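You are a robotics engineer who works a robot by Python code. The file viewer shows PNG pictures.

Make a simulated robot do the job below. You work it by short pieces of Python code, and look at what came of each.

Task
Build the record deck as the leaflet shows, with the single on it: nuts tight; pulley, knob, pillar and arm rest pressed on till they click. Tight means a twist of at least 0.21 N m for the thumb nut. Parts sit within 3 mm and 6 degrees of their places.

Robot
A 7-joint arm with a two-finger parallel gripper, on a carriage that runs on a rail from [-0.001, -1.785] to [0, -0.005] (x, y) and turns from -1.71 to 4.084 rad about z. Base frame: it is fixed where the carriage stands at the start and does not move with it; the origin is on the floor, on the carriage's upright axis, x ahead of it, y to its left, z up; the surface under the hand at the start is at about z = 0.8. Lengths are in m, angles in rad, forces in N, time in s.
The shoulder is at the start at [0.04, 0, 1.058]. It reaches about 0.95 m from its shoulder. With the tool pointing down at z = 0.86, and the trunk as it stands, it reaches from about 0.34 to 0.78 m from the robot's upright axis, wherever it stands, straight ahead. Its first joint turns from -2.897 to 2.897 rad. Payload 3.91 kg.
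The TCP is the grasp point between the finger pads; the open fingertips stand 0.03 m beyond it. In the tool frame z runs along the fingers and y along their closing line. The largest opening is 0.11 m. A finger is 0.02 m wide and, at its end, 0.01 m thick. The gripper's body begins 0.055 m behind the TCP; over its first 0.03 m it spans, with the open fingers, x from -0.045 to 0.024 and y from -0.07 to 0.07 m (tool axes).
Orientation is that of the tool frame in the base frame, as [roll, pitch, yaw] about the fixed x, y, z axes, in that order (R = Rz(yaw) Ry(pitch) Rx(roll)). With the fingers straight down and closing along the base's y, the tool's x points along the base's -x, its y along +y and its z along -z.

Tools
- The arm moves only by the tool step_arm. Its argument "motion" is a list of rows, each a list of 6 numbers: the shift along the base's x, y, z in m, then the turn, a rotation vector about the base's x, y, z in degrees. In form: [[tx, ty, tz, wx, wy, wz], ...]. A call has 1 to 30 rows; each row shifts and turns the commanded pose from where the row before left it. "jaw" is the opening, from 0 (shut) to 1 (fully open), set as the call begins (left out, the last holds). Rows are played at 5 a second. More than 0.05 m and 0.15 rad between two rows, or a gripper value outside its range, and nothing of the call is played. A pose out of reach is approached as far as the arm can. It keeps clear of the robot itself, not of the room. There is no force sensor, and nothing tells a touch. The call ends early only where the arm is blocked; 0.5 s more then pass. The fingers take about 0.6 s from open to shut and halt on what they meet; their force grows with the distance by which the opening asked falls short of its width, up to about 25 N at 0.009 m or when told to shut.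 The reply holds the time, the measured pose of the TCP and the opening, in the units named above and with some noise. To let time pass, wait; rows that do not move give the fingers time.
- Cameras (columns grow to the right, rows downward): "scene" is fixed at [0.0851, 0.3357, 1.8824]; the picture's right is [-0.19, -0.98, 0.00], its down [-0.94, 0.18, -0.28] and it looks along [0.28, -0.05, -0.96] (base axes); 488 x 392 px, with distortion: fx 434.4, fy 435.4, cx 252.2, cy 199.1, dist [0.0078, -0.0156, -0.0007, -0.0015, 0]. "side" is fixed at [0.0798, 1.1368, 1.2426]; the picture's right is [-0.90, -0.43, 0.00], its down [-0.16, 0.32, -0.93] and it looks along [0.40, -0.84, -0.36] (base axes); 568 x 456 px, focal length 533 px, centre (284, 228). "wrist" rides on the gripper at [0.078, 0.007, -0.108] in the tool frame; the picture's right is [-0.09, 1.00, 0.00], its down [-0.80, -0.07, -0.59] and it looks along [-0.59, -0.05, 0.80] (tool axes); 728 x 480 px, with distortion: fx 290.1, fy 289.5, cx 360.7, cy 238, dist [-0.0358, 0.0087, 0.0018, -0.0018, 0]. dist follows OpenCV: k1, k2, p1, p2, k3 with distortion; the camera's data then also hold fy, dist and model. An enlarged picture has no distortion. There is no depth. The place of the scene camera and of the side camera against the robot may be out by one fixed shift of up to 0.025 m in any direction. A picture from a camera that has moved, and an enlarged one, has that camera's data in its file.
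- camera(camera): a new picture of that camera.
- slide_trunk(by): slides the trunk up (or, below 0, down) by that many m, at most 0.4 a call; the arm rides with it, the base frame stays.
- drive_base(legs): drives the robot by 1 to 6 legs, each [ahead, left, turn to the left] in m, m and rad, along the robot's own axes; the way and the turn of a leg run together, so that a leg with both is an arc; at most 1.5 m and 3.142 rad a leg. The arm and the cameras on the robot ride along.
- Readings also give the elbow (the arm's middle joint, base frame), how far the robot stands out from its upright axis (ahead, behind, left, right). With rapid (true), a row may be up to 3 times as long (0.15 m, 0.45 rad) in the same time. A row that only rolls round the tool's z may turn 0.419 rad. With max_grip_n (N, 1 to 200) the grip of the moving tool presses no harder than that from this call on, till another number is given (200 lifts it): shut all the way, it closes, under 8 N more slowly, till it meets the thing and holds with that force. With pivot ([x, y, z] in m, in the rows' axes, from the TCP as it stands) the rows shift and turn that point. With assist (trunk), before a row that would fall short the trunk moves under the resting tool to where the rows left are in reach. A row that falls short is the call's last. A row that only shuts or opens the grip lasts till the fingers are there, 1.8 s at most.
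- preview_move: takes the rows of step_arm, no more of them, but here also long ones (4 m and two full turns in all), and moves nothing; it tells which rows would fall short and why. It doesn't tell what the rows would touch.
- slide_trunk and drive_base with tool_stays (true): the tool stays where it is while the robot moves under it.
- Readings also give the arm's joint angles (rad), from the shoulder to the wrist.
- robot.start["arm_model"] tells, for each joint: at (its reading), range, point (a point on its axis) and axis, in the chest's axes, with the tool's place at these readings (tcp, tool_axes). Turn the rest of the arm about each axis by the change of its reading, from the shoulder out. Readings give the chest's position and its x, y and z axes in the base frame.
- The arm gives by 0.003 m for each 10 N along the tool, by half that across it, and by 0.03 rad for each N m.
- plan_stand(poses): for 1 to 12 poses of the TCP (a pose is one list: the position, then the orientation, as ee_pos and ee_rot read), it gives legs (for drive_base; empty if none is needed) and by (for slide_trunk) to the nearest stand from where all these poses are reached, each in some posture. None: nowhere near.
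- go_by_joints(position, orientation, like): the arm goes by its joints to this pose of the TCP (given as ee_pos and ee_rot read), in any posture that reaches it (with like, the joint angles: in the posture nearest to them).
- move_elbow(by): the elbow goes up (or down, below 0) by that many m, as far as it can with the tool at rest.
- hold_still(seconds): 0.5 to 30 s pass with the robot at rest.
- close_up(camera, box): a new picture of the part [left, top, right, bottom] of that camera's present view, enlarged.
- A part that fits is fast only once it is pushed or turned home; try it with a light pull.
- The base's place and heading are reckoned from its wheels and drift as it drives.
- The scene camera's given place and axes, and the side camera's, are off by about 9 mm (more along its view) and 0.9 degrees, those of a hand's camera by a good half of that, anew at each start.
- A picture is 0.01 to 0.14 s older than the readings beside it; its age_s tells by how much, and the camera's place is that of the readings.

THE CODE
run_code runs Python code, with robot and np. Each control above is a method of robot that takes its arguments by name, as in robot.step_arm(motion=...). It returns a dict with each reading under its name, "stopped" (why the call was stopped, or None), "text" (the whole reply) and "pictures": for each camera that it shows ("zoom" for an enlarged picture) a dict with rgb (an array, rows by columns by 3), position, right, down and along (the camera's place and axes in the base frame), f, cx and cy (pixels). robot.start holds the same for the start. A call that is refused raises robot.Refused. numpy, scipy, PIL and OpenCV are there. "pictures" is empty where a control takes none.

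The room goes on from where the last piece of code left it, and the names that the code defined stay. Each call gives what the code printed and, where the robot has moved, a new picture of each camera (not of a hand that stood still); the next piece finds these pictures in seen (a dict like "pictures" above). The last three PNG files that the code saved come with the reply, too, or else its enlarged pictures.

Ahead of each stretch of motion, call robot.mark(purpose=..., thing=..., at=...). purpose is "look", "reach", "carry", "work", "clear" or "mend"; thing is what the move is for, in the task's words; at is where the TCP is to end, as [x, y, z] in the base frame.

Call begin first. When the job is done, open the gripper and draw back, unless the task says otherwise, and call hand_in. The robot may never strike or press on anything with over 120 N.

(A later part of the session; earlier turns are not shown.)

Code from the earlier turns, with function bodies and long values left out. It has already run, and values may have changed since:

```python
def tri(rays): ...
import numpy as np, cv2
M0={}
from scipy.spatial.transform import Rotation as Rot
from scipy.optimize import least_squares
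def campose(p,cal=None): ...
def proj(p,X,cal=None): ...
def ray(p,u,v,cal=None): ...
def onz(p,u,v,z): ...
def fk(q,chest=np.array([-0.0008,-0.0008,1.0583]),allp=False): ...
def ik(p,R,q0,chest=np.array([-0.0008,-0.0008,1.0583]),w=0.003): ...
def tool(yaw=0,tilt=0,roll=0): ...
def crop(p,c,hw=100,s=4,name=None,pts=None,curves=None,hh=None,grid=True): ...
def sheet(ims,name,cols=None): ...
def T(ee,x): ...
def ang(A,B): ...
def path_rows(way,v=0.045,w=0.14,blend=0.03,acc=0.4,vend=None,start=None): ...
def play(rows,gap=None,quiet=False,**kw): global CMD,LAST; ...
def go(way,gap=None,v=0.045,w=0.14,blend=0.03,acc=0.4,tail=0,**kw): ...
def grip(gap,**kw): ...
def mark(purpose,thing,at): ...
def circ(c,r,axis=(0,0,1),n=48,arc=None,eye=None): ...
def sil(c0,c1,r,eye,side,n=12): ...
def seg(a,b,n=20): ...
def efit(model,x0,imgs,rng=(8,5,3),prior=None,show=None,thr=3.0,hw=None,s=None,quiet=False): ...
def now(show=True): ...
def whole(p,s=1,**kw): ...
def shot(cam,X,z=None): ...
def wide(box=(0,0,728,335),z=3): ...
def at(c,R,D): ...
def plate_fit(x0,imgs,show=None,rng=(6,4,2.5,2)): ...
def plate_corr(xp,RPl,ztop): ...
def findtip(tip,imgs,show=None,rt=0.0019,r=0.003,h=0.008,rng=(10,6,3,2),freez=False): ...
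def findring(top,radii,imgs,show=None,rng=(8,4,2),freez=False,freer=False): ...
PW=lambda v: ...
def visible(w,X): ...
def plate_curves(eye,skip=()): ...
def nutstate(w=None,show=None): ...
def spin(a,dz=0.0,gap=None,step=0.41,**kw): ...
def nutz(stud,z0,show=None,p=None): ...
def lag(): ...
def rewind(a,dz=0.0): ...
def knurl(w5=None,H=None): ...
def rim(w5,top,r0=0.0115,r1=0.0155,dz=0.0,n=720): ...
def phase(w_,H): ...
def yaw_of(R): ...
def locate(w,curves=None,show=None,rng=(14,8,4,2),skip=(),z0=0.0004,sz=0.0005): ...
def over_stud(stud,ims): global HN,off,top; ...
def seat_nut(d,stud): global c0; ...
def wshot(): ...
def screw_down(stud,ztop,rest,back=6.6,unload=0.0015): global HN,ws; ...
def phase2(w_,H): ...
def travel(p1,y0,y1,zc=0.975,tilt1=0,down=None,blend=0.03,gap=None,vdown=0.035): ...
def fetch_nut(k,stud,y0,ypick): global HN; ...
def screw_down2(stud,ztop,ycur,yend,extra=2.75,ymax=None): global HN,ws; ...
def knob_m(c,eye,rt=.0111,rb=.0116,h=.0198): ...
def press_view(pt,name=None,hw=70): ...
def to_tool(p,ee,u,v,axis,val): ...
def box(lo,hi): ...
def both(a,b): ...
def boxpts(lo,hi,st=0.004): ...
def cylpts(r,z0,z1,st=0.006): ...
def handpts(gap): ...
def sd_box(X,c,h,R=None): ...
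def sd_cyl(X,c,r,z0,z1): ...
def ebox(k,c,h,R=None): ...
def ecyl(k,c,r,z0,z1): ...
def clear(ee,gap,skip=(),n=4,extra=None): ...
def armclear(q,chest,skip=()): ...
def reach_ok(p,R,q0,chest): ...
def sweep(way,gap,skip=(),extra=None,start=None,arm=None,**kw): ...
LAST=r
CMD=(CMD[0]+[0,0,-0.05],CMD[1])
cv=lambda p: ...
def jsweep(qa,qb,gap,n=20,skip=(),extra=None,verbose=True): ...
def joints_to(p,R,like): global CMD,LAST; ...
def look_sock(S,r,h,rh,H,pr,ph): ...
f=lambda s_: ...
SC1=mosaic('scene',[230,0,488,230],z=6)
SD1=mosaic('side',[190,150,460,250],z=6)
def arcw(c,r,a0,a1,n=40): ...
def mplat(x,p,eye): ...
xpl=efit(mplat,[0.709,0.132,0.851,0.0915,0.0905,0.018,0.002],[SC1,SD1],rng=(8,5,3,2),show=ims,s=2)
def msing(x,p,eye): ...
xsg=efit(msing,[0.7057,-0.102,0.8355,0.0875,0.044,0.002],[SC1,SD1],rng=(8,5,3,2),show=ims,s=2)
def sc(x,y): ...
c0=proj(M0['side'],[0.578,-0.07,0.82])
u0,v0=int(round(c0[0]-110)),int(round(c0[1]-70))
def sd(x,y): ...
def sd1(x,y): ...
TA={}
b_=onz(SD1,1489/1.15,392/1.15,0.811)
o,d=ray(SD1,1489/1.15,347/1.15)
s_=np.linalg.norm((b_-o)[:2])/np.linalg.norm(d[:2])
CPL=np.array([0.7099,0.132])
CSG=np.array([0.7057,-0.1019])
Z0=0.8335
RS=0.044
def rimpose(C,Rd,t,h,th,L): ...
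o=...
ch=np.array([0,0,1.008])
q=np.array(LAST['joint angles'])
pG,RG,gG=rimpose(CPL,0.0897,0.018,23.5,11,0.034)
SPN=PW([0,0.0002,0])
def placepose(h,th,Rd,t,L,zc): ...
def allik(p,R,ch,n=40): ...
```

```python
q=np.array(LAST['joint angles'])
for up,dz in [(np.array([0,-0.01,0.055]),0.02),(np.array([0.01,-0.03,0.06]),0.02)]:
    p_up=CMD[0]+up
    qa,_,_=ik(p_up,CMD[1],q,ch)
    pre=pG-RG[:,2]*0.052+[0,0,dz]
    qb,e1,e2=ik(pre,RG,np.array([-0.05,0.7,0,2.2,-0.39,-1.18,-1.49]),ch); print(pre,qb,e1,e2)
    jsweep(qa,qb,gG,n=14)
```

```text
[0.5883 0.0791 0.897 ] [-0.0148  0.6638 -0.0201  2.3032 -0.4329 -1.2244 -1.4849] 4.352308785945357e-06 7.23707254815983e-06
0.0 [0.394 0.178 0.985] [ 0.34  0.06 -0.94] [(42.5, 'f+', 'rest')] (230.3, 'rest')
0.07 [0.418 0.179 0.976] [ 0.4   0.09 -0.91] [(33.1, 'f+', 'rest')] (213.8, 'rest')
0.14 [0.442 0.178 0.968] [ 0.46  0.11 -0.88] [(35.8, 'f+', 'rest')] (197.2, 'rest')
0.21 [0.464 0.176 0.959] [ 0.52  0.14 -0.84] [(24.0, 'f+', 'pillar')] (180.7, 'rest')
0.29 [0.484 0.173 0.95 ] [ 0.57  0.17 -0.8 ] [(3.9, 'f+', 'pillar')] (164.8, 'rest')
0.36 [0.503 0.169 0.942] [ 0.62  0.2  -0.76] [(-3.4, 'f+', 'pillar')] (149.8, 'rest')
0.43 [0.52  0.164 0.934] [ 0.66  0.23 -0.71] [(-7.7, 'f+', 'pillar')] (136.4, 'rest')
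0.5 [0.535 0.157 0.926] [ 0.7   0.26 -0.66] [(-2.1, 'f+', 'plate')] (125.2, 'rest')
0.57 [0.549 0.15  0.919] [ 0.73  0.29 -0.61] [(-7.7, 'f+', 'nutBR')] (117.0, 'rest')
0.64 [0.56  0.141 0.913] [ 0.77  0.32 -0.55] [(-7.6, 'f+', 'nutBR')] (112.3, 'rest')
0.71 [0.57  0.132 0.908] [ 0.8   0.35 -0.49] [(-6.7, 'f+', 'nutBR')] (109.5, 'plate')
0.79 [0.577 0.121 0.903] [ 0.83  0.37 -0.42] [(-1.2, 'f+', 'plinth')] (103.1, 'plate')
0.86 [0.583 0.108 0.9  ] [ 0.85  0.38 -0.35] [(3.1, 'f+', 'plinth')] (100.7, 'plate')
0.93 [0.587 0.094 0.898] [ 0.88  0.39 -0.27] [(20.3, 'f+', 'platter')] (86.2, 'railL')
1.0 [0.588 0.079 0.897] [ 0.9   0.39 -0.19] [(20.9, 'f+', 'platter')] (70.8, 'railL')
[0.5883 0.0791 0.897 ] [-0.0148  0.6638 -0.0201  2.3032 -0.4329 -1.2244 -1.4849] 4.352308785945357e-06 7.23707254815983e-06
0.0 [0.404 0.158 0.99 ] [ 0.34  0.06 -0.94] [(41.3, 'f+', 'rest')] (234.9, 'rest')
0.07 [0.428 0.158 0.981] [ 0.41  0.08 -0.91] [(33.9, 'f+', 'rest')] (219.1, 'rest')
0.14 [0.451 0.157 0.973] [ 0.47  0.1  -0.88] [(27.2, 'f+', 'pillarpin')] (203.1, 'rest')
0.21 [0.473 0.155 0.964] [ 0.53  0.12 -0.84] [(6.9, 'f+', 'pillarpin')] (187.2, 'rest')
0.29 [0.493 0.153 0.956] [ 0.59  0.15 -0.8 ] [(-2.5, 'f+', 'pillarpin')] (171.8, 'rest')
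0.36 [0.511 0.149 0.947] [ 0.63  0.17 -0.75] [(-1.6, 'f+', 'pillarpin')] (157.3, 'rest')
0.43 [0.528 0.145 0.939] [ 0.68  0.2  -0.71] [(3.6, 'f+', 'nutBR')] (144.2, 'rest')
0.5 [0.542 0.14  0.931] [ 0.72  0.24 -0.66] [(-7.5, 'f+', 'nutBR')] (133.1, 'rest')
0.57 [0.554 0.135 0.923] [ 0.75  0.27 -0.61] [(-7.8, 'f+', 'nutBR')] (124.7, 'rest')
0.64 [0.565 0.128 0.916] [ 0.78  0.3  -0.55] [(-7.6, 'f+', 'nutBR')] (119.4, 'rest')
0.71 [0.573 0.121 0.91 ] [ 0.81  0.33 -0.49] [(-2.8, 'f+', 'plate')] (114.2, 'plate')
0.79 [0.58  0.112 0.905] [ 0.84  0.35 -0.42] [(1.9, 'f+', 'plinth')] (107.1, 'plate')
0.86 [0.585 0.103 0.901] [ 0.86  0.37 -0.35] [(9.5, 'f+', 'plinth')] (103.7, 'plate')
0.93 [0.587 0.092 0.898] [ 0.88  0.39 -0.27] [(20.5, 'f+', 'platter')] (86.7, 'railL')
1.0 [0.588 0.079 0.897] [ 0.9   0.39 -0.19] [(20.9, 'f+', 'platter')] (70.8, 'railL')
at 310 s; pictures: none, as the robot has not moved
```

```python
from scipy.interpolate import CubicSpline
def jrows(qs,n=None,v=0.045,w=0.14,start=None,end=None):
    "rows along a smooth joint path through qs; tied to the commanded start and to the end pose"
    qs=np.array(qs); start=start or CMD
    d=np.r_[0,np.cumsum(np.linalg.norm(np.diff(qs,axis=0),axis=1)**0.5)]; cs=CubicSpline(d/d[-1],qs,bc_type='natural')
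    S=np.linspace(0,1,400); Ps=[fk(cs(s),ch) for s in S]
    dp0=start[0]-Ps[0][0]; dr0=Rot.from_matrix(start[1]@Ps[0][1].T).as_rotvec(); end=end or Ps[-1]
    dp1=end[0]-Ps[-1][0]; dr1=Rot.from_matrix(end[1]@Ps[-1][1].T).as_rotvec()
    Ps=[(p+dp0*(1-s)+dp1*s,Rot.from_rotvec(dr0*(1-s)+dr1*s).as_matrix()@R) for s,(p,R) in zip(S,Ps)]
    ds=np.array([max(np.linalg.norm(b[0]-a[0])/v,ang(a[1],b[1])/w) for a,b in zip(Ps,Ps[1:])]); L=np.r_[0,np.cumsum(ds)]
    u=np.minimum(1,np.minimum(np.sqrt(0.12**2+0.8*L),np.sqrt(0.08**2+0.5*(L[-1]-L)))); t=np.r_[0,np.cumsum(2*ds/(u[1:]+u[:-1]))]; N=int(np.ceil(t[-1]))
    idx=[int(np.argmin(abs(t-x))) for x in np.linspace(0,t[-1],N+1)]
    rows=np.array([np.r_[Ps[j][0]-Ps[i][0],np.degrees(Rot.from_matrix(Ps[j][1]@Ps[i][1].T).as_rotvec())] for i,j in zip(idx,idx[1:])])
    return rows,[cs(S[i]) for i in idx]
def rsweep(rows,gap,skip=(),extra=None,start=None,sub=3,n=6):
    p,R=start or CMD; best={}
    for k,x in enumerate(rows):
        for _ in range(sub):
            p=p+x[:3]/sub; R=Rot.from_rotvec(np.radians(x[3:])/sub).as_matrix()@R
            for d,a,b in clear((p,R),gap(k) if callable(gap) else gap,skip,8,extra):
                if d<best.get((a,b),(1e9,))[0]: best[(a,b)]=(d,k)
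    print(len(rows),'rows; least room',sorted((d,a,b,k) for (a,b),(d,k) in best.items())[:n])
def squeeze_rows(rows,k):
    out=[]
    for i in range(0,len(rows),k):
        c=rows[i:i+k]; R=np.eye(3)
        for x in c: R=Rot.from_rotvec(np.radians(x[3:])).as_matrix()@R
        out.append(np.r_[c[:,:3].sum(0),np.degrees(Rot.from_matrix(R).as_rotvec())])
    return np.array(out)
q=np.array(LAST['joint angles'])
pre=pG-RG[:,2]*0.05+[0,0,0.002]
qb,_,_=ik(pre,RG,np.array([-0.05,0.7,0,2.2,-0.39,-1.18,-1.49]),ch)
qa,_,_=ik(CMD[0]+[-0.002,-0.003,0.04],CMD[1],q,ch)
qm0=qa+(qb-qa)*0.45; Rm=fk(qm0,ch)[1]; qm,_,_=ik(np.array([0.485,0.085,1.0]),Rm,qm0,ch)
qn0=qa+(qb-qa)*0.88; Rn=fk(qn0,ch)[1]; qn,_,_=ik(pre+[-0.022,-0.014,0.04],Rn,qn0,ch)
rowsA,qs=jrows([q,qa,qm,qn,qb],end=(pre,RG))
for x in qs: print(np.round(x,2),np.round(fk(x,ch)[0],3),armclear(x,ch)[0])
rsweep(rowsA,lambda k:min(gG,0.024+0.03*k))
print(robot.preview_move(motion=rowsA.tolist())['text'])
pP,RP=placepose(-1,0,0.0897,0.018,0.034,0.94)
more=path_rows([(pG+[0,0,0.1],RG),(pP+[0,0,.03],RP),(pP,RP)],start=(pre,RG))
print(robot.preview_move(motion=np.vstack([rowsA,squeeze_rows(more,3)]).tolist())['text'])
```

```text
[-0.96  0.13 -0.43  2.36 -0.21  0.35  0.56] [0.393 0.187 0.928] (175.3, 'rest')
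[-0.97  0.1  -0.43  2.35 -0.2   0.4   0.56] [0.389 0.19  0.941] (188.2, 'rest')
[-0.97  0.03 -0.43  2.32 -0.24  0.48  0.57] [0.391 0.186 0.969] (215.1, 'rest')
[-0.91 -0.01 -0.42  2.32 -0.41  0.45  0.6 ] [0.416 0.162 0.99 ] (228.0, 'rest')
[-0.84 -0.03 -0.41  2.33 -0.59  0.38  0.61] [0.439 0.14  1.003] (232.2, 'rest')
[-0.77 -0.04 -0.39  2.34 -0.75  0.3   0.62] [0.458 0.123 1.011] (234.1, 'rest')
[-0.7  -0.04 -0.38  2.35 -0.91  0.2   0.62] [0.472 0.108 1.017] (235.3, 'rest')
[-0.62 -0.03 -0.37  2.37 -1.05  0.1   0.6 ] [0.482 0.098 1.018] (236.1, 'rest')
[-0.55 -0.02 -0.35  2.38 -1.18 -0.01  0.56] [0.486 0.091 1.014] (236.4, 'rest')
[-0.48 -0.   -0.34  2.39 -1.28 -0.12  0.5 ] [0.486 0.087 1.007] (234.4, 'nutFR')
[-0.41  0.02 -0.32  2.4  -1.34 -0.23  0.41] [0.484 0.085 0.996] (230.3, 'nutFR')
[-0.34  0.06 -0.3   2.41 -1.35 -0.34  0.28] [0.482 0.086 0.984] (224.6, 'nutFR')
[-0.27  0.11 -0.27  2.42 -1.31 -0.47  0.09] [0.484 0.088 0.972] (216.1, 'nutFR')
[-0.21  0.18 -0.24  2.41 -1.2  -0.59 -0.15] [0.492 0.092 0.961] (204.7, 'nutFR')
[-0.16  0.26 -0.21  2.41 -1.05 -0.71 -0.42] [0.508 0.091 0.953] (191.1, 'nutFR')
[-0.12  0.33 -0.18  2.4  -0.89 -0.81 -0.67] [0.526 0.087 0.945] (177.9, 'nutFR')
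[-0.09  0.4  -0.15  2.38 -0.74 -0.9  -0.89] [0.545 0.079 0.936] (156.1, 'railL')
[-0.06  0.48 -0.12  2.37 -0.6  -0.98 -1.1 ] [0.562 0.069 0.924] (133.0, 'railL')
[-0.04  0.55 -0.09  2.35 -0.49 -1.07 -1.28] [0.575 0.064 0.911] (108.3, 'railL')
[-0.03  0.63 -0.06  2.32 -0.44 -1.16 -1.4 ] [0.584 0.067 0.896] (82.7, 'railL')
[-0.02  0.69 -0.03  2.3  -0.43 -1.22 -1.47] [0.589 0.075 0.884] (62.7, 'railL')
[-0.02  0.72 -0.02  2.29 -0.42 -1.26 -1.5 ] [0.59  0.08  0.879] (52.7, 'railL')
21 rows; least room [(0.5, 'f-', 'rest', 0), (7.3, 'f+', 'rest', 0), (12.3, 'green', 'railL', 20), (12.7, 'f-', 'sockR', 0), (13.4, 'rail', 'railL', 20), (14.2, 'f+', 'sockR', 0)]
every row is in reach
every row is in reach
at 310 s; pictures: scene, wrist, side
```

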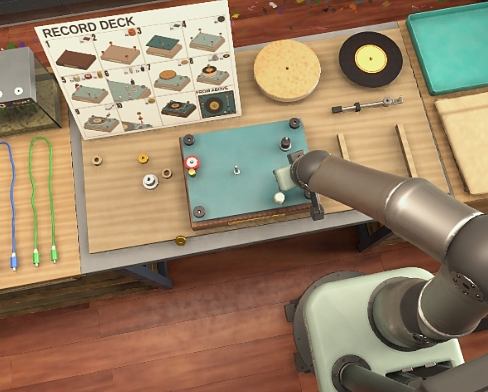

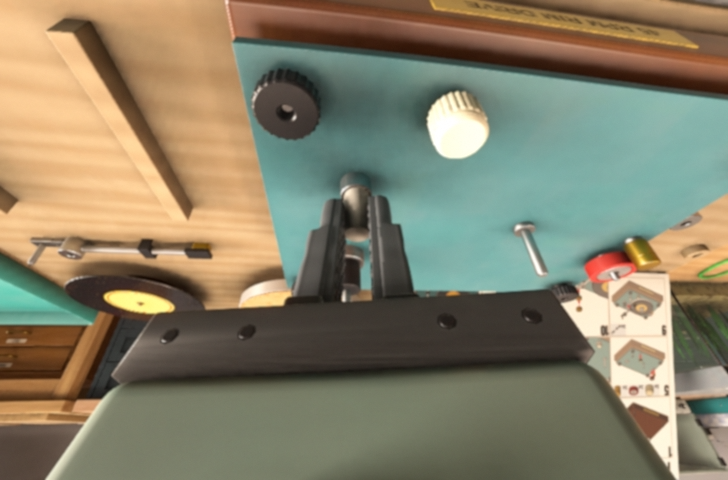

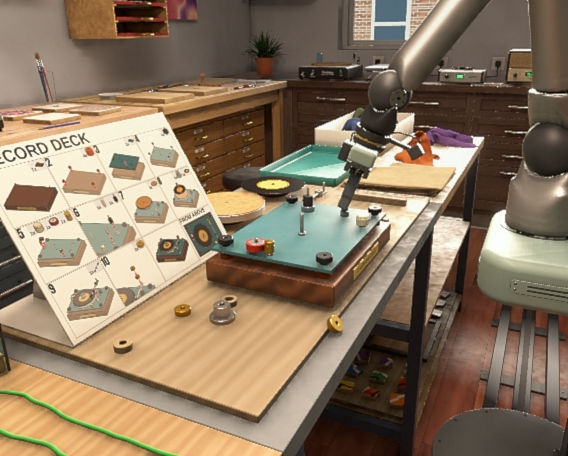

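```python
def bez(P,s):
    P=[np.array(p,float) for p in P]
    while len(P)>1: P=[a+(b-a)*s for a,b in zip(P,P[1:])]
    return P[0]
def archq(qa,qb,ctrl,n=16,s0=0.08,s1=0.95):
    out=[]
    for s in np.linspace(0,1,n):
        u=np.clip((s-s0)/(s1-s0),0,1); u=0.5*u+0.5*u*u*(3-2*u); qq=qa+(qb-qa)*u; p=bez(ctrl,s)
        def r(x): k=qq.copy(); k[[0,1,3]]=x; return fk(k,ch)[0]-p
        qq[[0,1,3]]=least_squares(r,qq[[0,1,3]]).x; out.append(qq)
    return out
pa,pb=fk(q,ch)[0],fk(qb,ch)[0]
qs0=archq(q,qb,[pa,pa+[0,0,0.09],np.array([0.46,0.06,1.04]),pb+[-0.035,-0.02,0.06],pb])
rowsA,qs=jrows(qs0,end=(pre,RG))
for x in qs: print(np.round(x,2),np.round(fk(x,ch)[0],3),armclear(x,ch)[0])
rsweep(rowsA,lambda k:min(gG,0.03+0.03*k),n=9)
print(robot.preview_move(motion=np.vstack([rowsA,squeeze_rows(more,3)]).tolist())['text'])
```

```text
[-0.96  0.13 -0.43  2.36 -0.21  0.35  0.56] [0.393 0.187 0.928] (175.3, 'rest')
[-0.95  0.09 -0.43  2.36 -0.21  0.35  0.56] [0.394 0.186 0.941] (187.5, 'rest')
[-0.92  0.01 -0.42  2.39 -0.21  0.31  0.51] [0.398 0.179 0.964] (207.6, 'rest')
[-0.84 -0.05 -0.39  2.43 -0.23  0.22  0.39] [0.406 0.167 0.98 ] (219.6, 'rest')
[-0.77 -0.08 -0.37  2.47 -0.24  0.11  0.25] [0.415 0.154 0.99 ] (224.4, 'nutFR')
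[-0.69 -0.09 -0.34  2.49 -0.25  0.01  0.12] [0.425 0.142 0.995] (222.6, 'nutFR')
[-0.62 -0.08 -0.32  2.51 -0.27 -0.09 -0.01] [0.435 0.131 0.998] (218.3, 'nutFR')
[-0.55 -0.06 -0.29  2.53 -0.28 -0.19 -0.14] [0.446 0.121 0.998] (212.2, 'nutFR')
[-0.48 -0.03 -0.26  2.54 -0.29 -0.3  -0.27] [0.457 0.111 0.996] (204.7, 'nutFR')
[-0.42  0.01 -0.24  2.55 -0.31 -0.4  -0.4 ] [0.468 0.103 0.993] (196.0, 'nutFR')
[-0.35  0.06 -0.21  2.55 -0.32 -0.5  -0.53] [0.48  0.095 0.988] (186.5, 'nutFR')
[-0.29  0.12 -0.19  2.54 -0.34 -0.61 -0.67] [0.492 0.088 0.981] (176.4, 'nutFR')
[-0.23  0.19 -0.16  2.53 -0.35 -0.71 -0.8 ] [0.505 0.082 0.973] (165.5, 'nutFR')
[-0.18  0.26 -0.13  2.51 -0.37 -0.82 -0.94] [0.519 0.077 0.962] (154.2, 'nutFR')
[-0.13  0.35 -0.1   2.48 -0.38 -0.93 -1.08] [0.533 0.074 0.949] (142.9, 'nutFR')
[-0.08  0.45 -0.07  2.44 -0.4  -1.04 -1.22] [0.548 0.072 0.934] (128.6, 'railL')
[-0.04  0.55 -0.05  2.39 -0.41 -1.15 -1.36] [0.564 0.072 0.916] (100.9, 'railL')
[-0.02  0.63 -0.03  2.35 -0.42 -1.22 -1.46] [0.575 0.074 0.901] (78.2, 'railL')
[-0.01  0.69 -0.02  2.31 -0.42 -1.25 -1.5 ] [0.585 0.078 0.886] (60.2, 'railL')
[-0.02  0.72 -0.02  2.29 -0.42 -1.26 -1.5 ] [0.59  0.08  0.879] (52.7, 'railL')
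19 rows; least room [(7.0, 'f-', 'rest', 0), (8.3, 'f+', 'rest', 0), (12.3, 'green', 'railL', 18), (13.4, 'rail', 'railL', 18), (13.8, 'f-', 'sockR', 0), (15.0, 'f+', 'sockR', 0), (15.1, 'f+', 'board', 18), (18.5, 'f+', 'platter', 18), (18.5, 'f+', 'railL', 18)]
every row is in reach
at 310 s; pictures: scene, wrist, side
```

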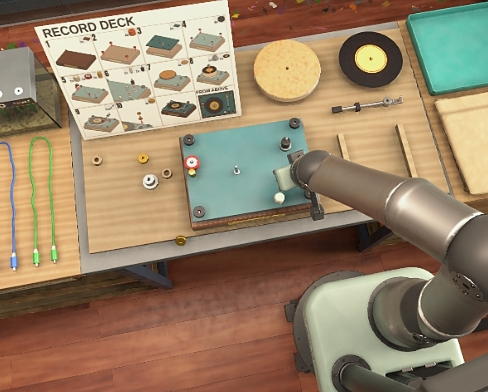

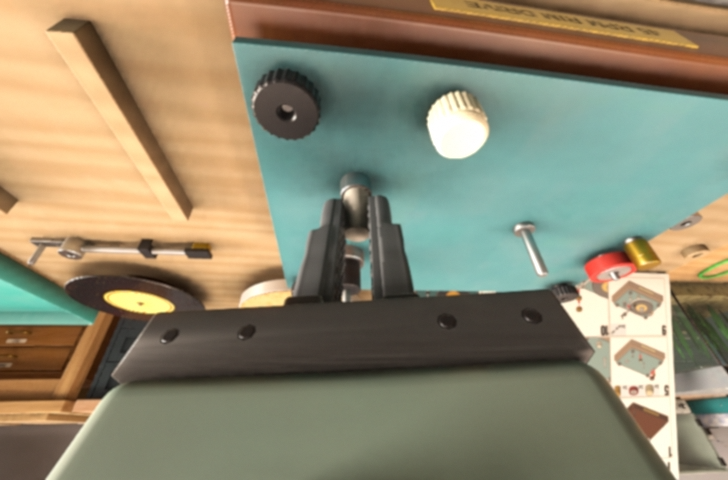

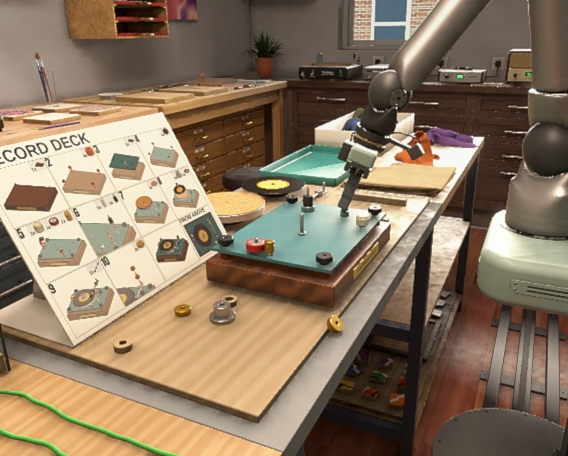

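```python
pre=pG-RG[:,2]*0.05+[0,0,0.006]
qb,_,_=ik(pre,RG,qb,ch); pb=fk(qb,ch)[0]
qs0=archq(q,qb,[pa,pa+[0,0,0.095],np.array([0.495,0.06,1.05]),pb+[-0.03,-0.02,0.06],pb])
rowsA,qs=jrows(qs0,end=(pre,RG)); print(np.max([x[3] for x in qs]))
rsweep(rowsA,lambda k:min(gG,0.03+0.03*k),n=9)
txt=robot.preview_move(motion=np.vstack([rowsA,squeeze_rows(more,3)]).tolist())['text']; print(txt)
assert 'every row' in txt
mark('clear','arm rest',CMD[0]+[0,0,0.04])
grip(0.026)
mark('reach','platter',pG)
play(rowsA,gap=gG); now(); print(LAST['elbow'])
w=wide(); whole(w,s=0.85,grid=False,name='b.png',curves=[proj(w,circ(np.r_[CPL,0.8514],0.0885,n=90)),(proj(w,circ(np.r_[CPL,Z0],0.0895,n=90)),(255,0,0)),(proj(w,circ(np.r_[CPL,0.811],0.044,n=60)),(0,255,255))])
```

```text
2.508399246166855
19 rows; least room [(7.0, 'f-', 'rest', 0), (8.4, 'f+', 'rest', 0), (13.9, 'f-', 'sockR', 0), (15.1, 'f+', 'sockR', 0), (16.2, 'green', 'railL', 18), (16.8, 'rail', 'railL', 18), (18.5, 'f+', 'platter', 18), (19.1, 'f+', 'board', 18), (21.3, 'f+', 'railL', 18)]
every row is in reach
t=310.9 cmd=[0.3936 0.1882 0.9301] ee-cmd=[-0.6 -0.3  0.9] gap=0.0266 q= [-0.962, 0.127, -0.428, 2.354, -0.209, 0.354, 0.557] trunk 1.0087
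t=315.3 cmd=[0.5901 0.0799 0.8826] ee-cmd=[ 0.6  1.  -1.2] gap=0.0737 q= [-0.093, 0.714, -0.108, 2.286, -0.426, -1.276, -1.44] trunk 1.0078
  tcp [0.5886 0.079  0.8815] off mm [-1.41 -0.89 -1.17] rot deg [ 0.16 -0.05  0.11]
[0.315, 0.024, 1.27]
at 315 s; pictures: scene, wrist, side, b.png
```

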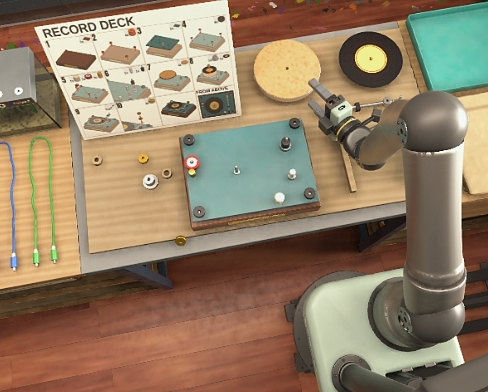

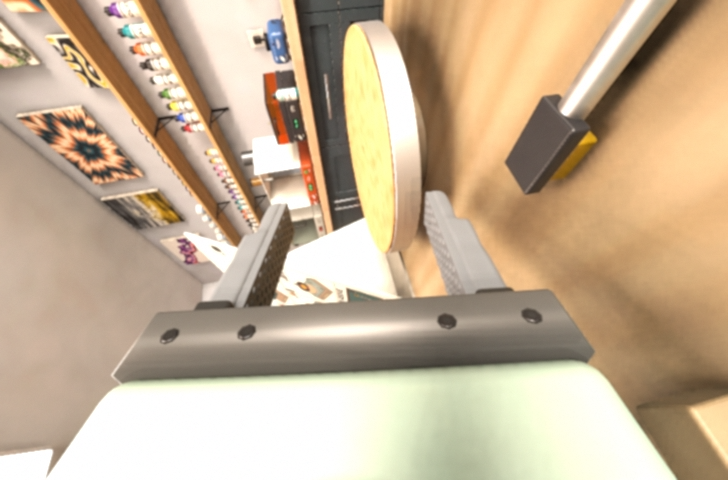

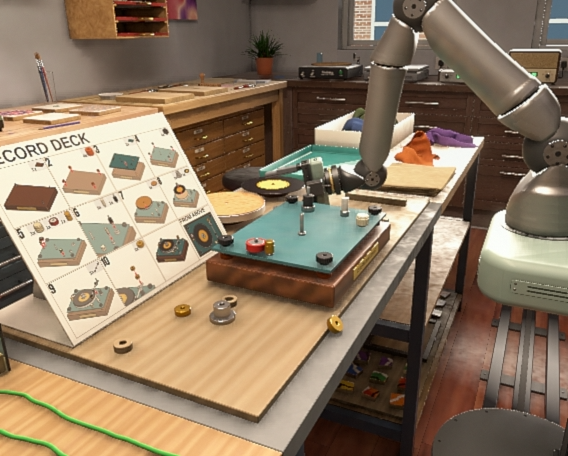

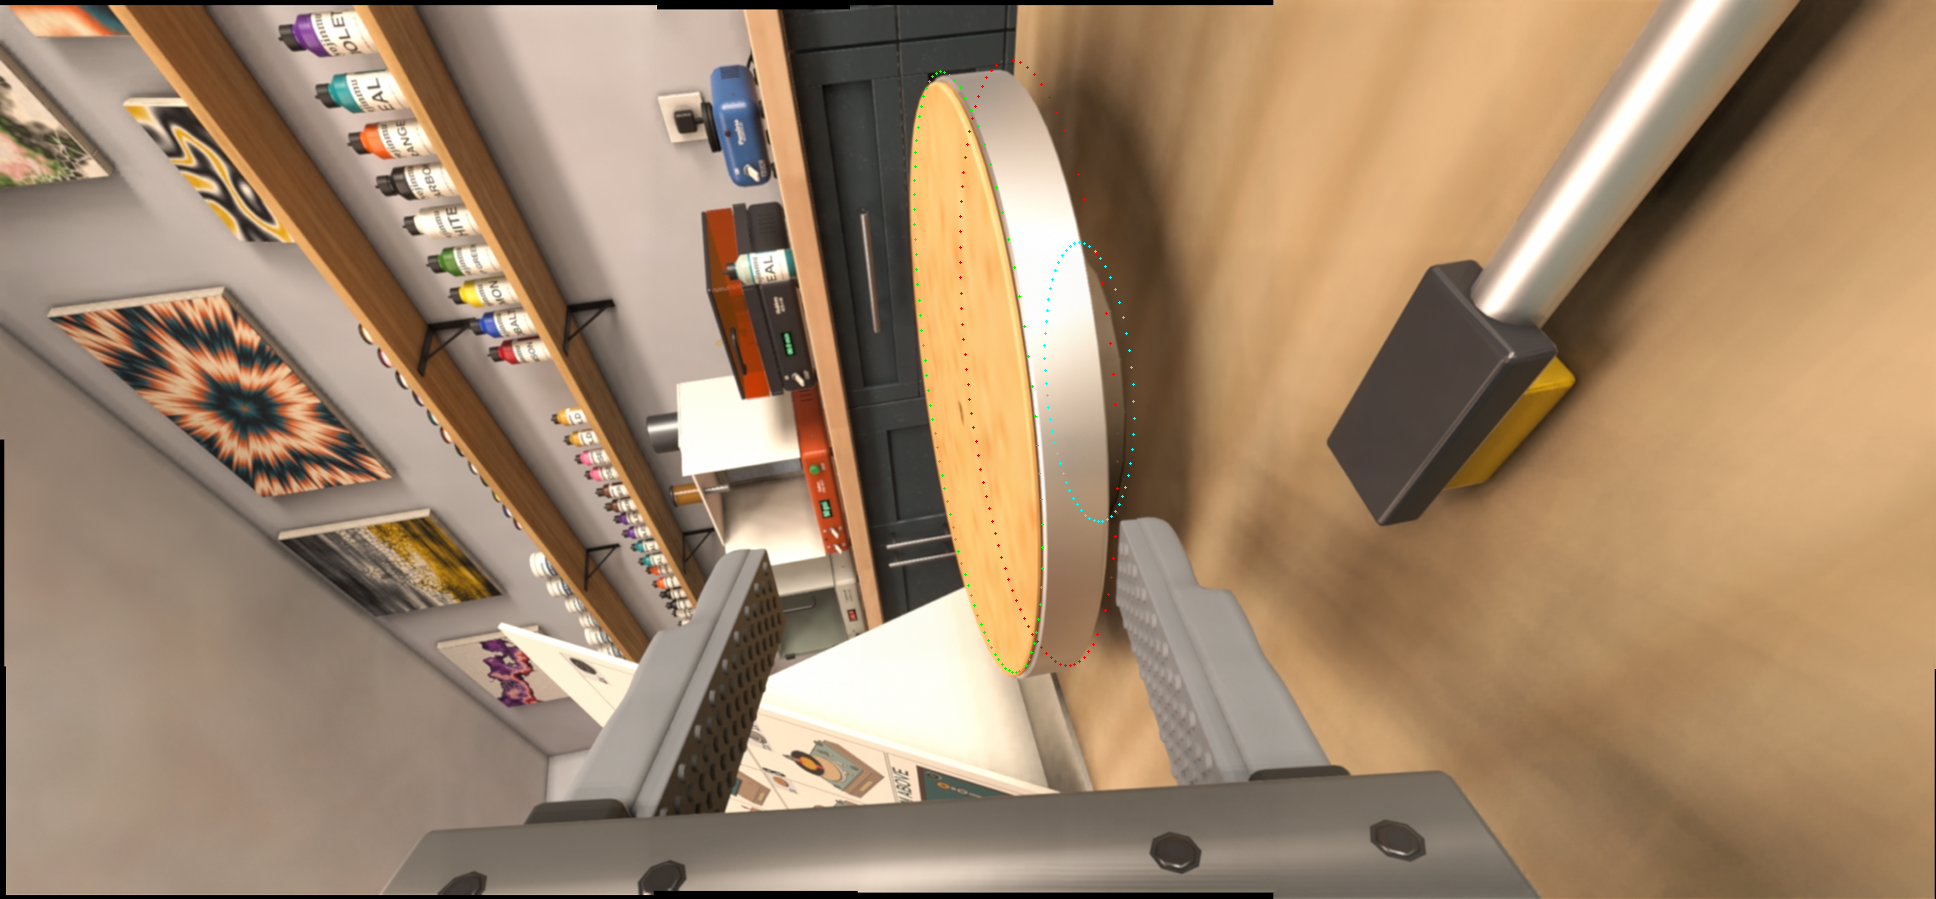

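```python
def discm(c,n,r,rc,t,eye,far=True):
    "c: top centre, n: up axis"
    b=c-n*t; out=[circ(b+n*0.0003,r,n,arc=(-58,52),eye=eye,n=50),circ(c,rc,n,arc=(70,290),eye=eye,n=60)]
    out+=[sil(c-n*0.003,b+n*0.002,r,eye,s_,8) for s_ in (1,-1)]
    out+=[circ(c-n*0.0018,r-0.0005,n,arc=(-58,52),eye=eye,n=30)]
    return out
ims=[]
x=efit(lambda x,p,e:discm(x[:3],np.array([0,0,1.]),0.0897,0.0885,x[3],e),[*CPL,0.8514,0.0179],[w],rng=(14,8,4,2),show=ims,s=2); print(x,np.round((x[:3]-[*CPL,0.8514])*1e3,2))
ims[0].save('a.png')
# the hand in the fixed cameras
s_=shot('side',CMD[0],z=5); sc_=shot('scene',CMD[0],z=5)
def handcurves(gap):
    out=[]
    for sy in (1,-1):
        for sx in (1,-1):
            out.append(seg([sx*0.0095,sy*gap/2,0.029],[sx*0.0095,sy*gap/2,-0.04],16))
        out.append(seg([-0.0095,sy*gap/2,0.03],[0.0095,sy*gap/2,0.03],8))
    for sx in (1,-1): out.append(seg([sx*.023,-.0545,-.055],[sx*.023,.0545,-.055],20))
    return np.vstack(out)
hc=T(CMD,handcurves(gG))
sheet([crop(p,proj(p,CMD[0]-RG[:,2]*0.02),hw=160,s=3,grid=False,curves=[proj(p,hc)]) for p in (s_,sc_)],'b.png')
```

```text
inliers ['114/156']
[0.71   0.1341 0.8532 0.0177] [0.13 2.12 1.84]
at 315 s; pictures: a.png, b.png
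```

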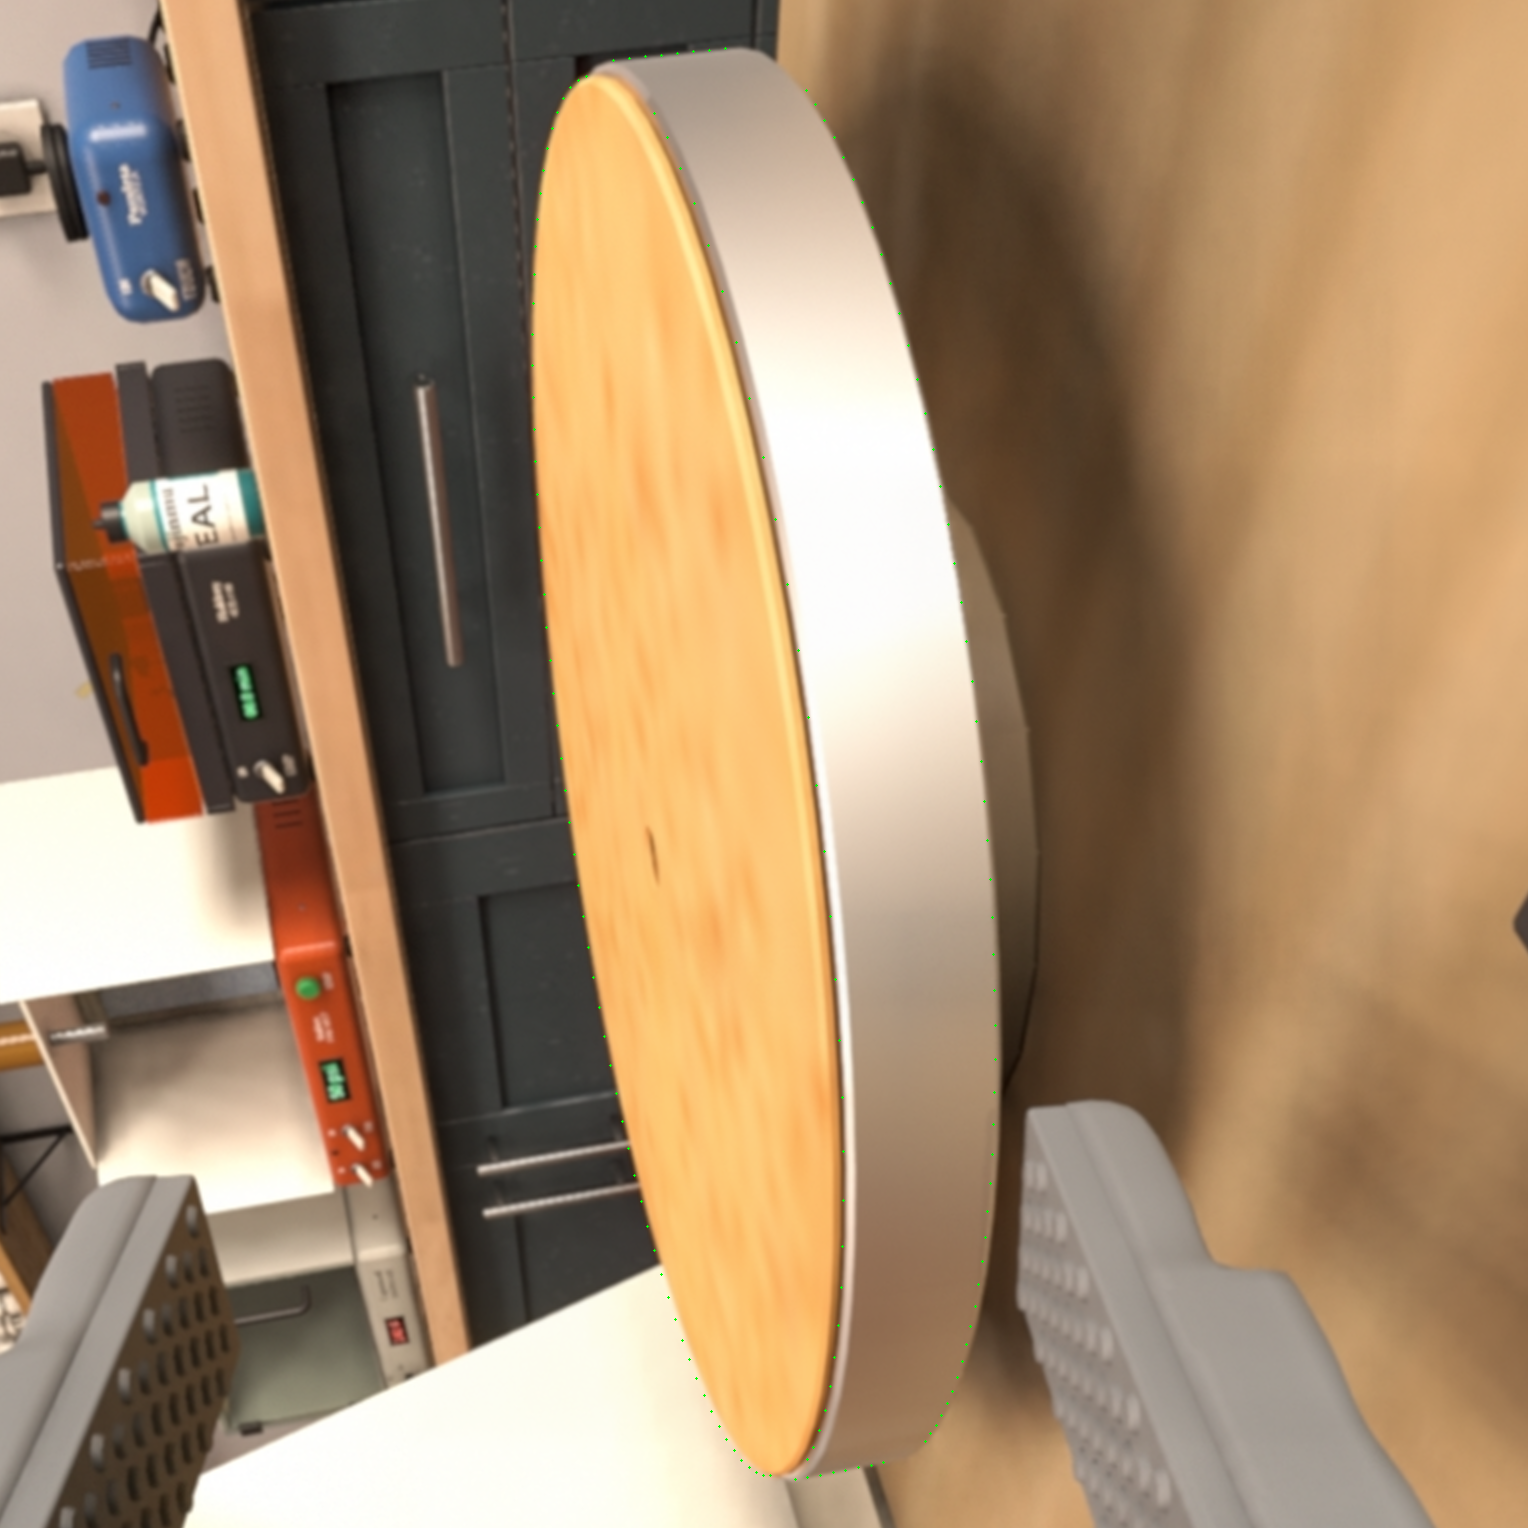

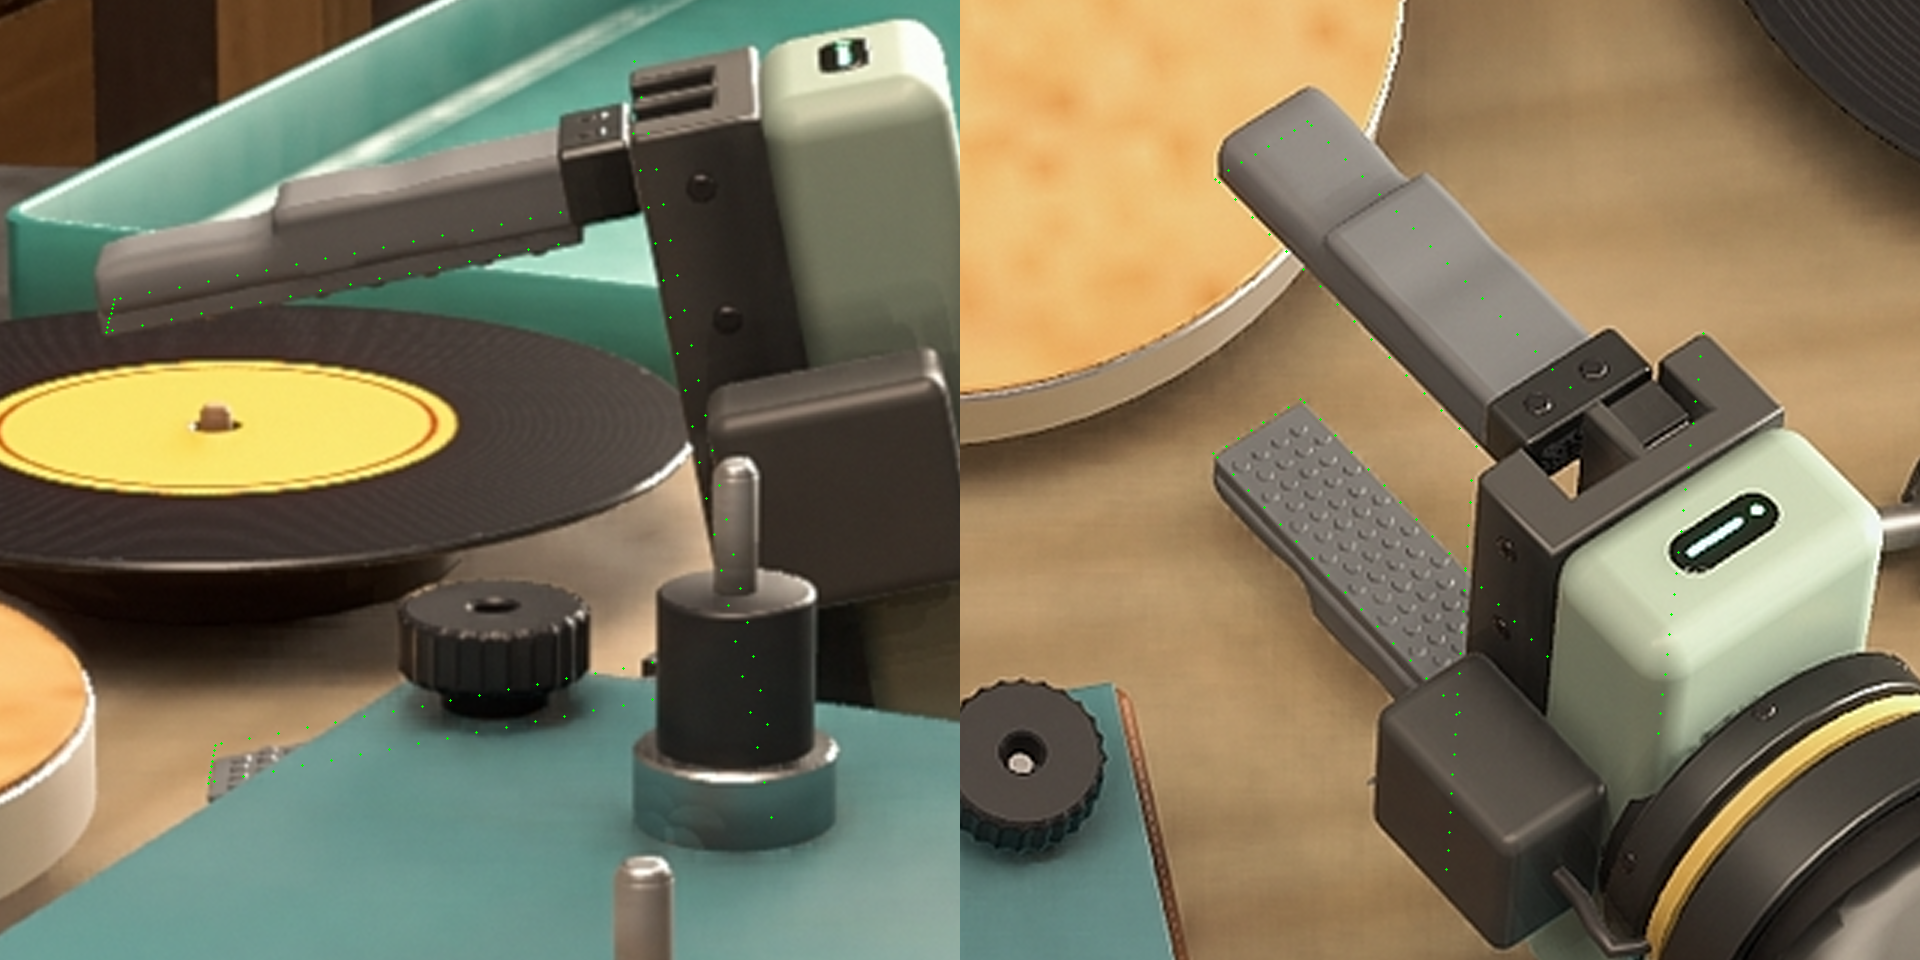

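```python
offG=np.array([0.0,0.0008,0.0011]); pIn=pG+offG+RG[:,2]*0.002
way=[(pIn-RG[:,2]*0.04,RG,0.01),(pIn,RG,0.012)]
go(way,blend=0.004); now()
w=wide()
ims=[]
x=efit(lambda x,p,e:discm(x[:3],np.array([0,0,1.]),0.0897,0.0885,0.0178,e)[:2],[*CPL,0.8524],[w],rng=(14,8,4,2)); print(x,np.round((x[:3]-[*CPL,0.8514])*1e3,2))
sc_=shot('scene',np.r_[CPL-[0.03,0.015],0.85],z=4.5)
a=crop(w,(1180,520),hw=400,hh=480,s=1,grid=False,curves=[proj(w,np.vstack(discm(x,np.array([0,0,1.]),0.0897,0.0885,0.0178,campose(w)[0])))])
b=whole(sc_,s=2,grid=False,curves=[proj(sc_,circ(np.r_[CPL,0.8514],0.0885,n=90))])
sheet([a,b],'a.png')
```

```text
t=316.8 cmd=[0.6369 0.101  0.8678] ee-cmd=[-0.1  0.4  0.4] gap=0.0737 q= [-0.124, 0.789, -0.086, 2.131, -0.382, -1.192, -1.422] trunk 1.0078
  tcp [0.6354 0.1016 0.8678] off mm [-1.42  0.53 -0.04] rot deg [0.18 0.14 0.08]
  inliers ['64/110']
[0.7103 0.1335 0.8525] [0.38 1.46 1.14]
at 317 s; pictures: scene, wrist, side, a.png
```

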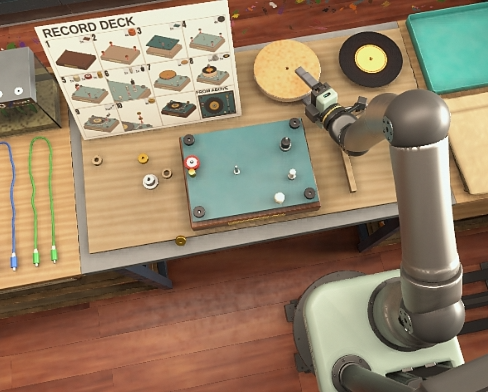

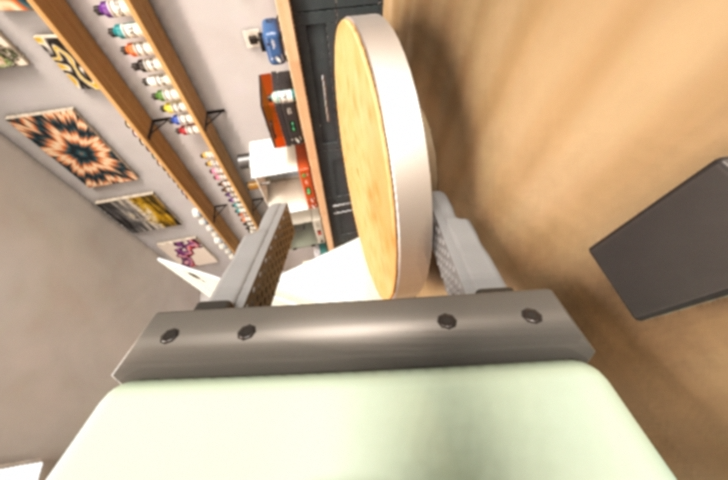

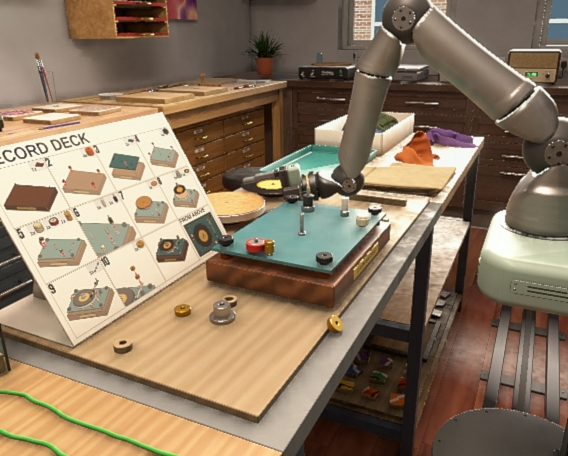

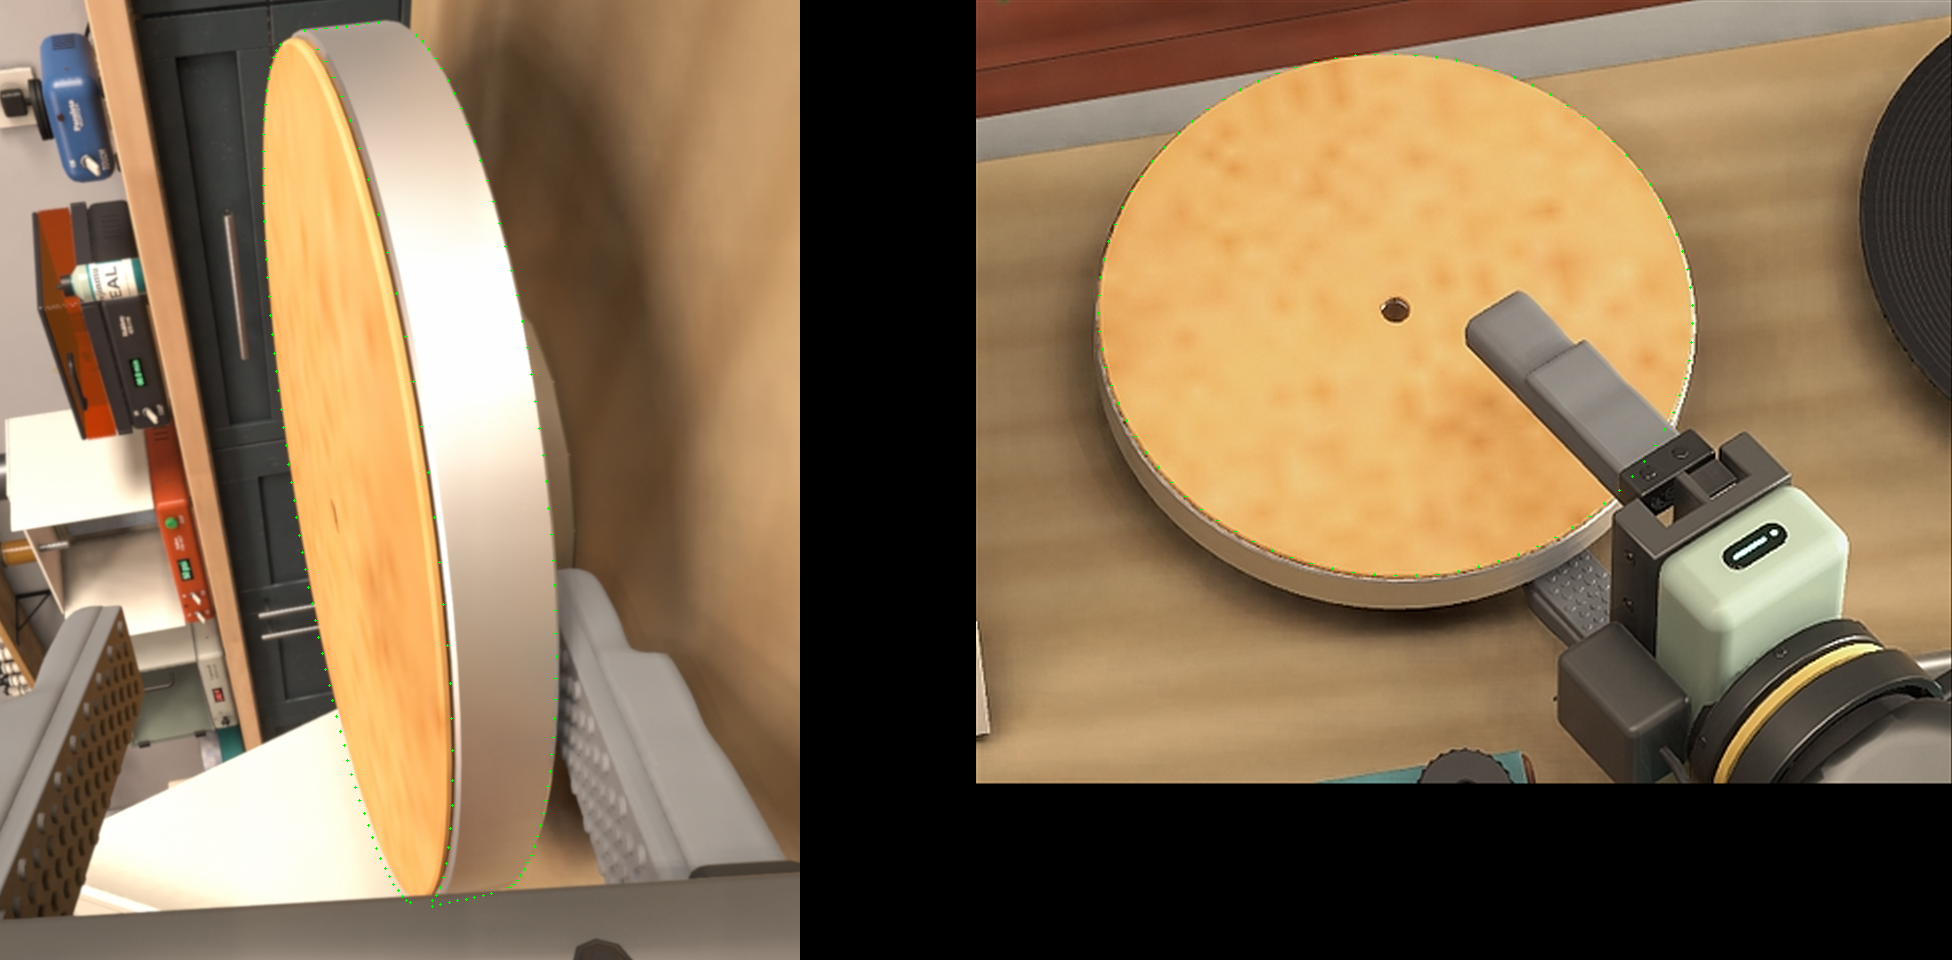

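```python
def nrm(a,b): n=np.array([a,b,1.]); return n/np.linalg.norm(n)
def vis_hand(p,X,gap,margin=0.002):
    "false where the hand or wrist hides X from a fixed camera"
    o=campose(p)[0]; Y=(np.asarray(X)-CMD[0])@CMD[1]; O=(o-CMD[0])@CMD[1]; d=O-Y; d/=np.linalg.norm(d,axis=1)[:,None]
    S=(Y[:,None]+d[:,None]*np.linspace(0.001,0.25,120)[None,:,None]).reshape(-1,3)
    sd=np.min([sd_box(S,[0,sy*(gap/2+.0078),-.015],[.0105,.0072,.045]) for sy in (1,-1)]+[sd_box(S,[0,0,-.077],[.024,.055,.022]),sd_box(S,[-.034,0,-.077],[.011,.019,.017]),sd_box(S,[0,0,-.17],[.04,.04,.075]),sd_box(S,[.07,.007,-.12],[.036,.016,.02])],axis=0)
    return sd.reshape(len(Y),-1).min(1)>margin
def fitdisc(c,n,imgs,r,rc,t,gap,show=None,rng=(12,7,4,2),rin=None,hide=None):
    "top centre and up axis of a disc, from the fixed cameras"
    def full(x,p,eye):
        c=x[:3]; n=nrm(x[3]*10,x[4]*10); b=c-n*(t-0.0002)
        out=[circ(c,rc,n,arc=(92,268),eye=eye,n=72),circ(b,r,n,arc=(-80,80),eye=eye,n=72)]
        if rin: out.append(circ(c,rin,n,n=48 if rin>0.01 else 16))
        return [k for o in out for k in o.reshape(-1,4,3)]
    x0=np.r_[c,n[0]/n[2]/10,n[1]/n[2]/10]; keep={}
    for p in imgs:
        cs=full(x0,p,campose(p)[0]); keep[id(p)]=[i for i,k in enumerate(cs) if vis_hand(p,k,gap).all() and not (hide and hide(p,k))]
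    def m(x,p,eye): cs=full(x,p,eye); return [cs[i] for i in keep[id(p)]]
    x=efit(m,x0,imgs,rng=rng,show=show,s=None,hw=None); n=nrm(x[3]*10,x[4]*10)
    print('  disc top',x[:3],'tilt deg',round(np.degrees(np.arccos(n[2])),2),'toward',round(np.degrees(np.arctan2(n[1],n[0]))),'| in hand mm',np.round((x[:3]-CMD[0])@CMD[1]*1e3,1),'axis',np.round(n@CMD[1],3))
    return x[:3],n
mark('work','platter',pIn-RG[:,2]*0.003)
play([np.r_[-RG[:,2]*0.002,0,0,0]],gap=0.044)
eh=np.array([np.cos(np.radians(23.5)),np.sin(np.radians(23.5)),0])
def tipped(C,t,th,e):
    n=np.array([0,0,1.])*np.cos(np.radians(th))+e*np.sin(np.radians(th)); z=e*np.cos(np.radians(th))-np.array([0,0,1.])*np.sin(np.radians(th))
    return np.r_[C,Z0]+e*RS-z*RS+n*t,n
c,n=tipped(CPL,0.0179,5.4,eh); print(c)
sc_=shot('scene',c,z=4.5); s_=shot('side',c,z=5); ims=[]
hideL=lambda p,k: p['cam']=='side' and (k[:,0]>0.715).any() and (k[:,1]>0.1).any()
c,n=fitdisc(c,n,[sc_,s_],0.0895,0.0885,0.0179,0.044,ims,rin=0.0042,hide=hideL)
w=wide(); ims=[i.resize((600,600)) for i in ims]+[crop(w,(1180,520),hw=400,hh=480,s=0.8,grid=False)]
sheet(ims,'a.png')
```

```text
t=317.4 cmd=[0.6351 0.1003 0.8682] ee-cmd=[-0.4 -0.7 -1.6] gap=0.0442 q= [-0.124, 0.789, -0.087, 2.135, -0.384, -1.196, -1.424] trunk 1.0082
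[0.7116 0.1327 0.8555]
  inliers ['132/140', '82/96']
  disc top [0.7119 0.1327 0.8552] tilt deg 5.15 toward 23 | in hand mm [ 0.9 -3.2 84.4] axis [ 0.    -0.995 -0.102]
at 317 s; pictures: scene, wrist, side, a.png
```

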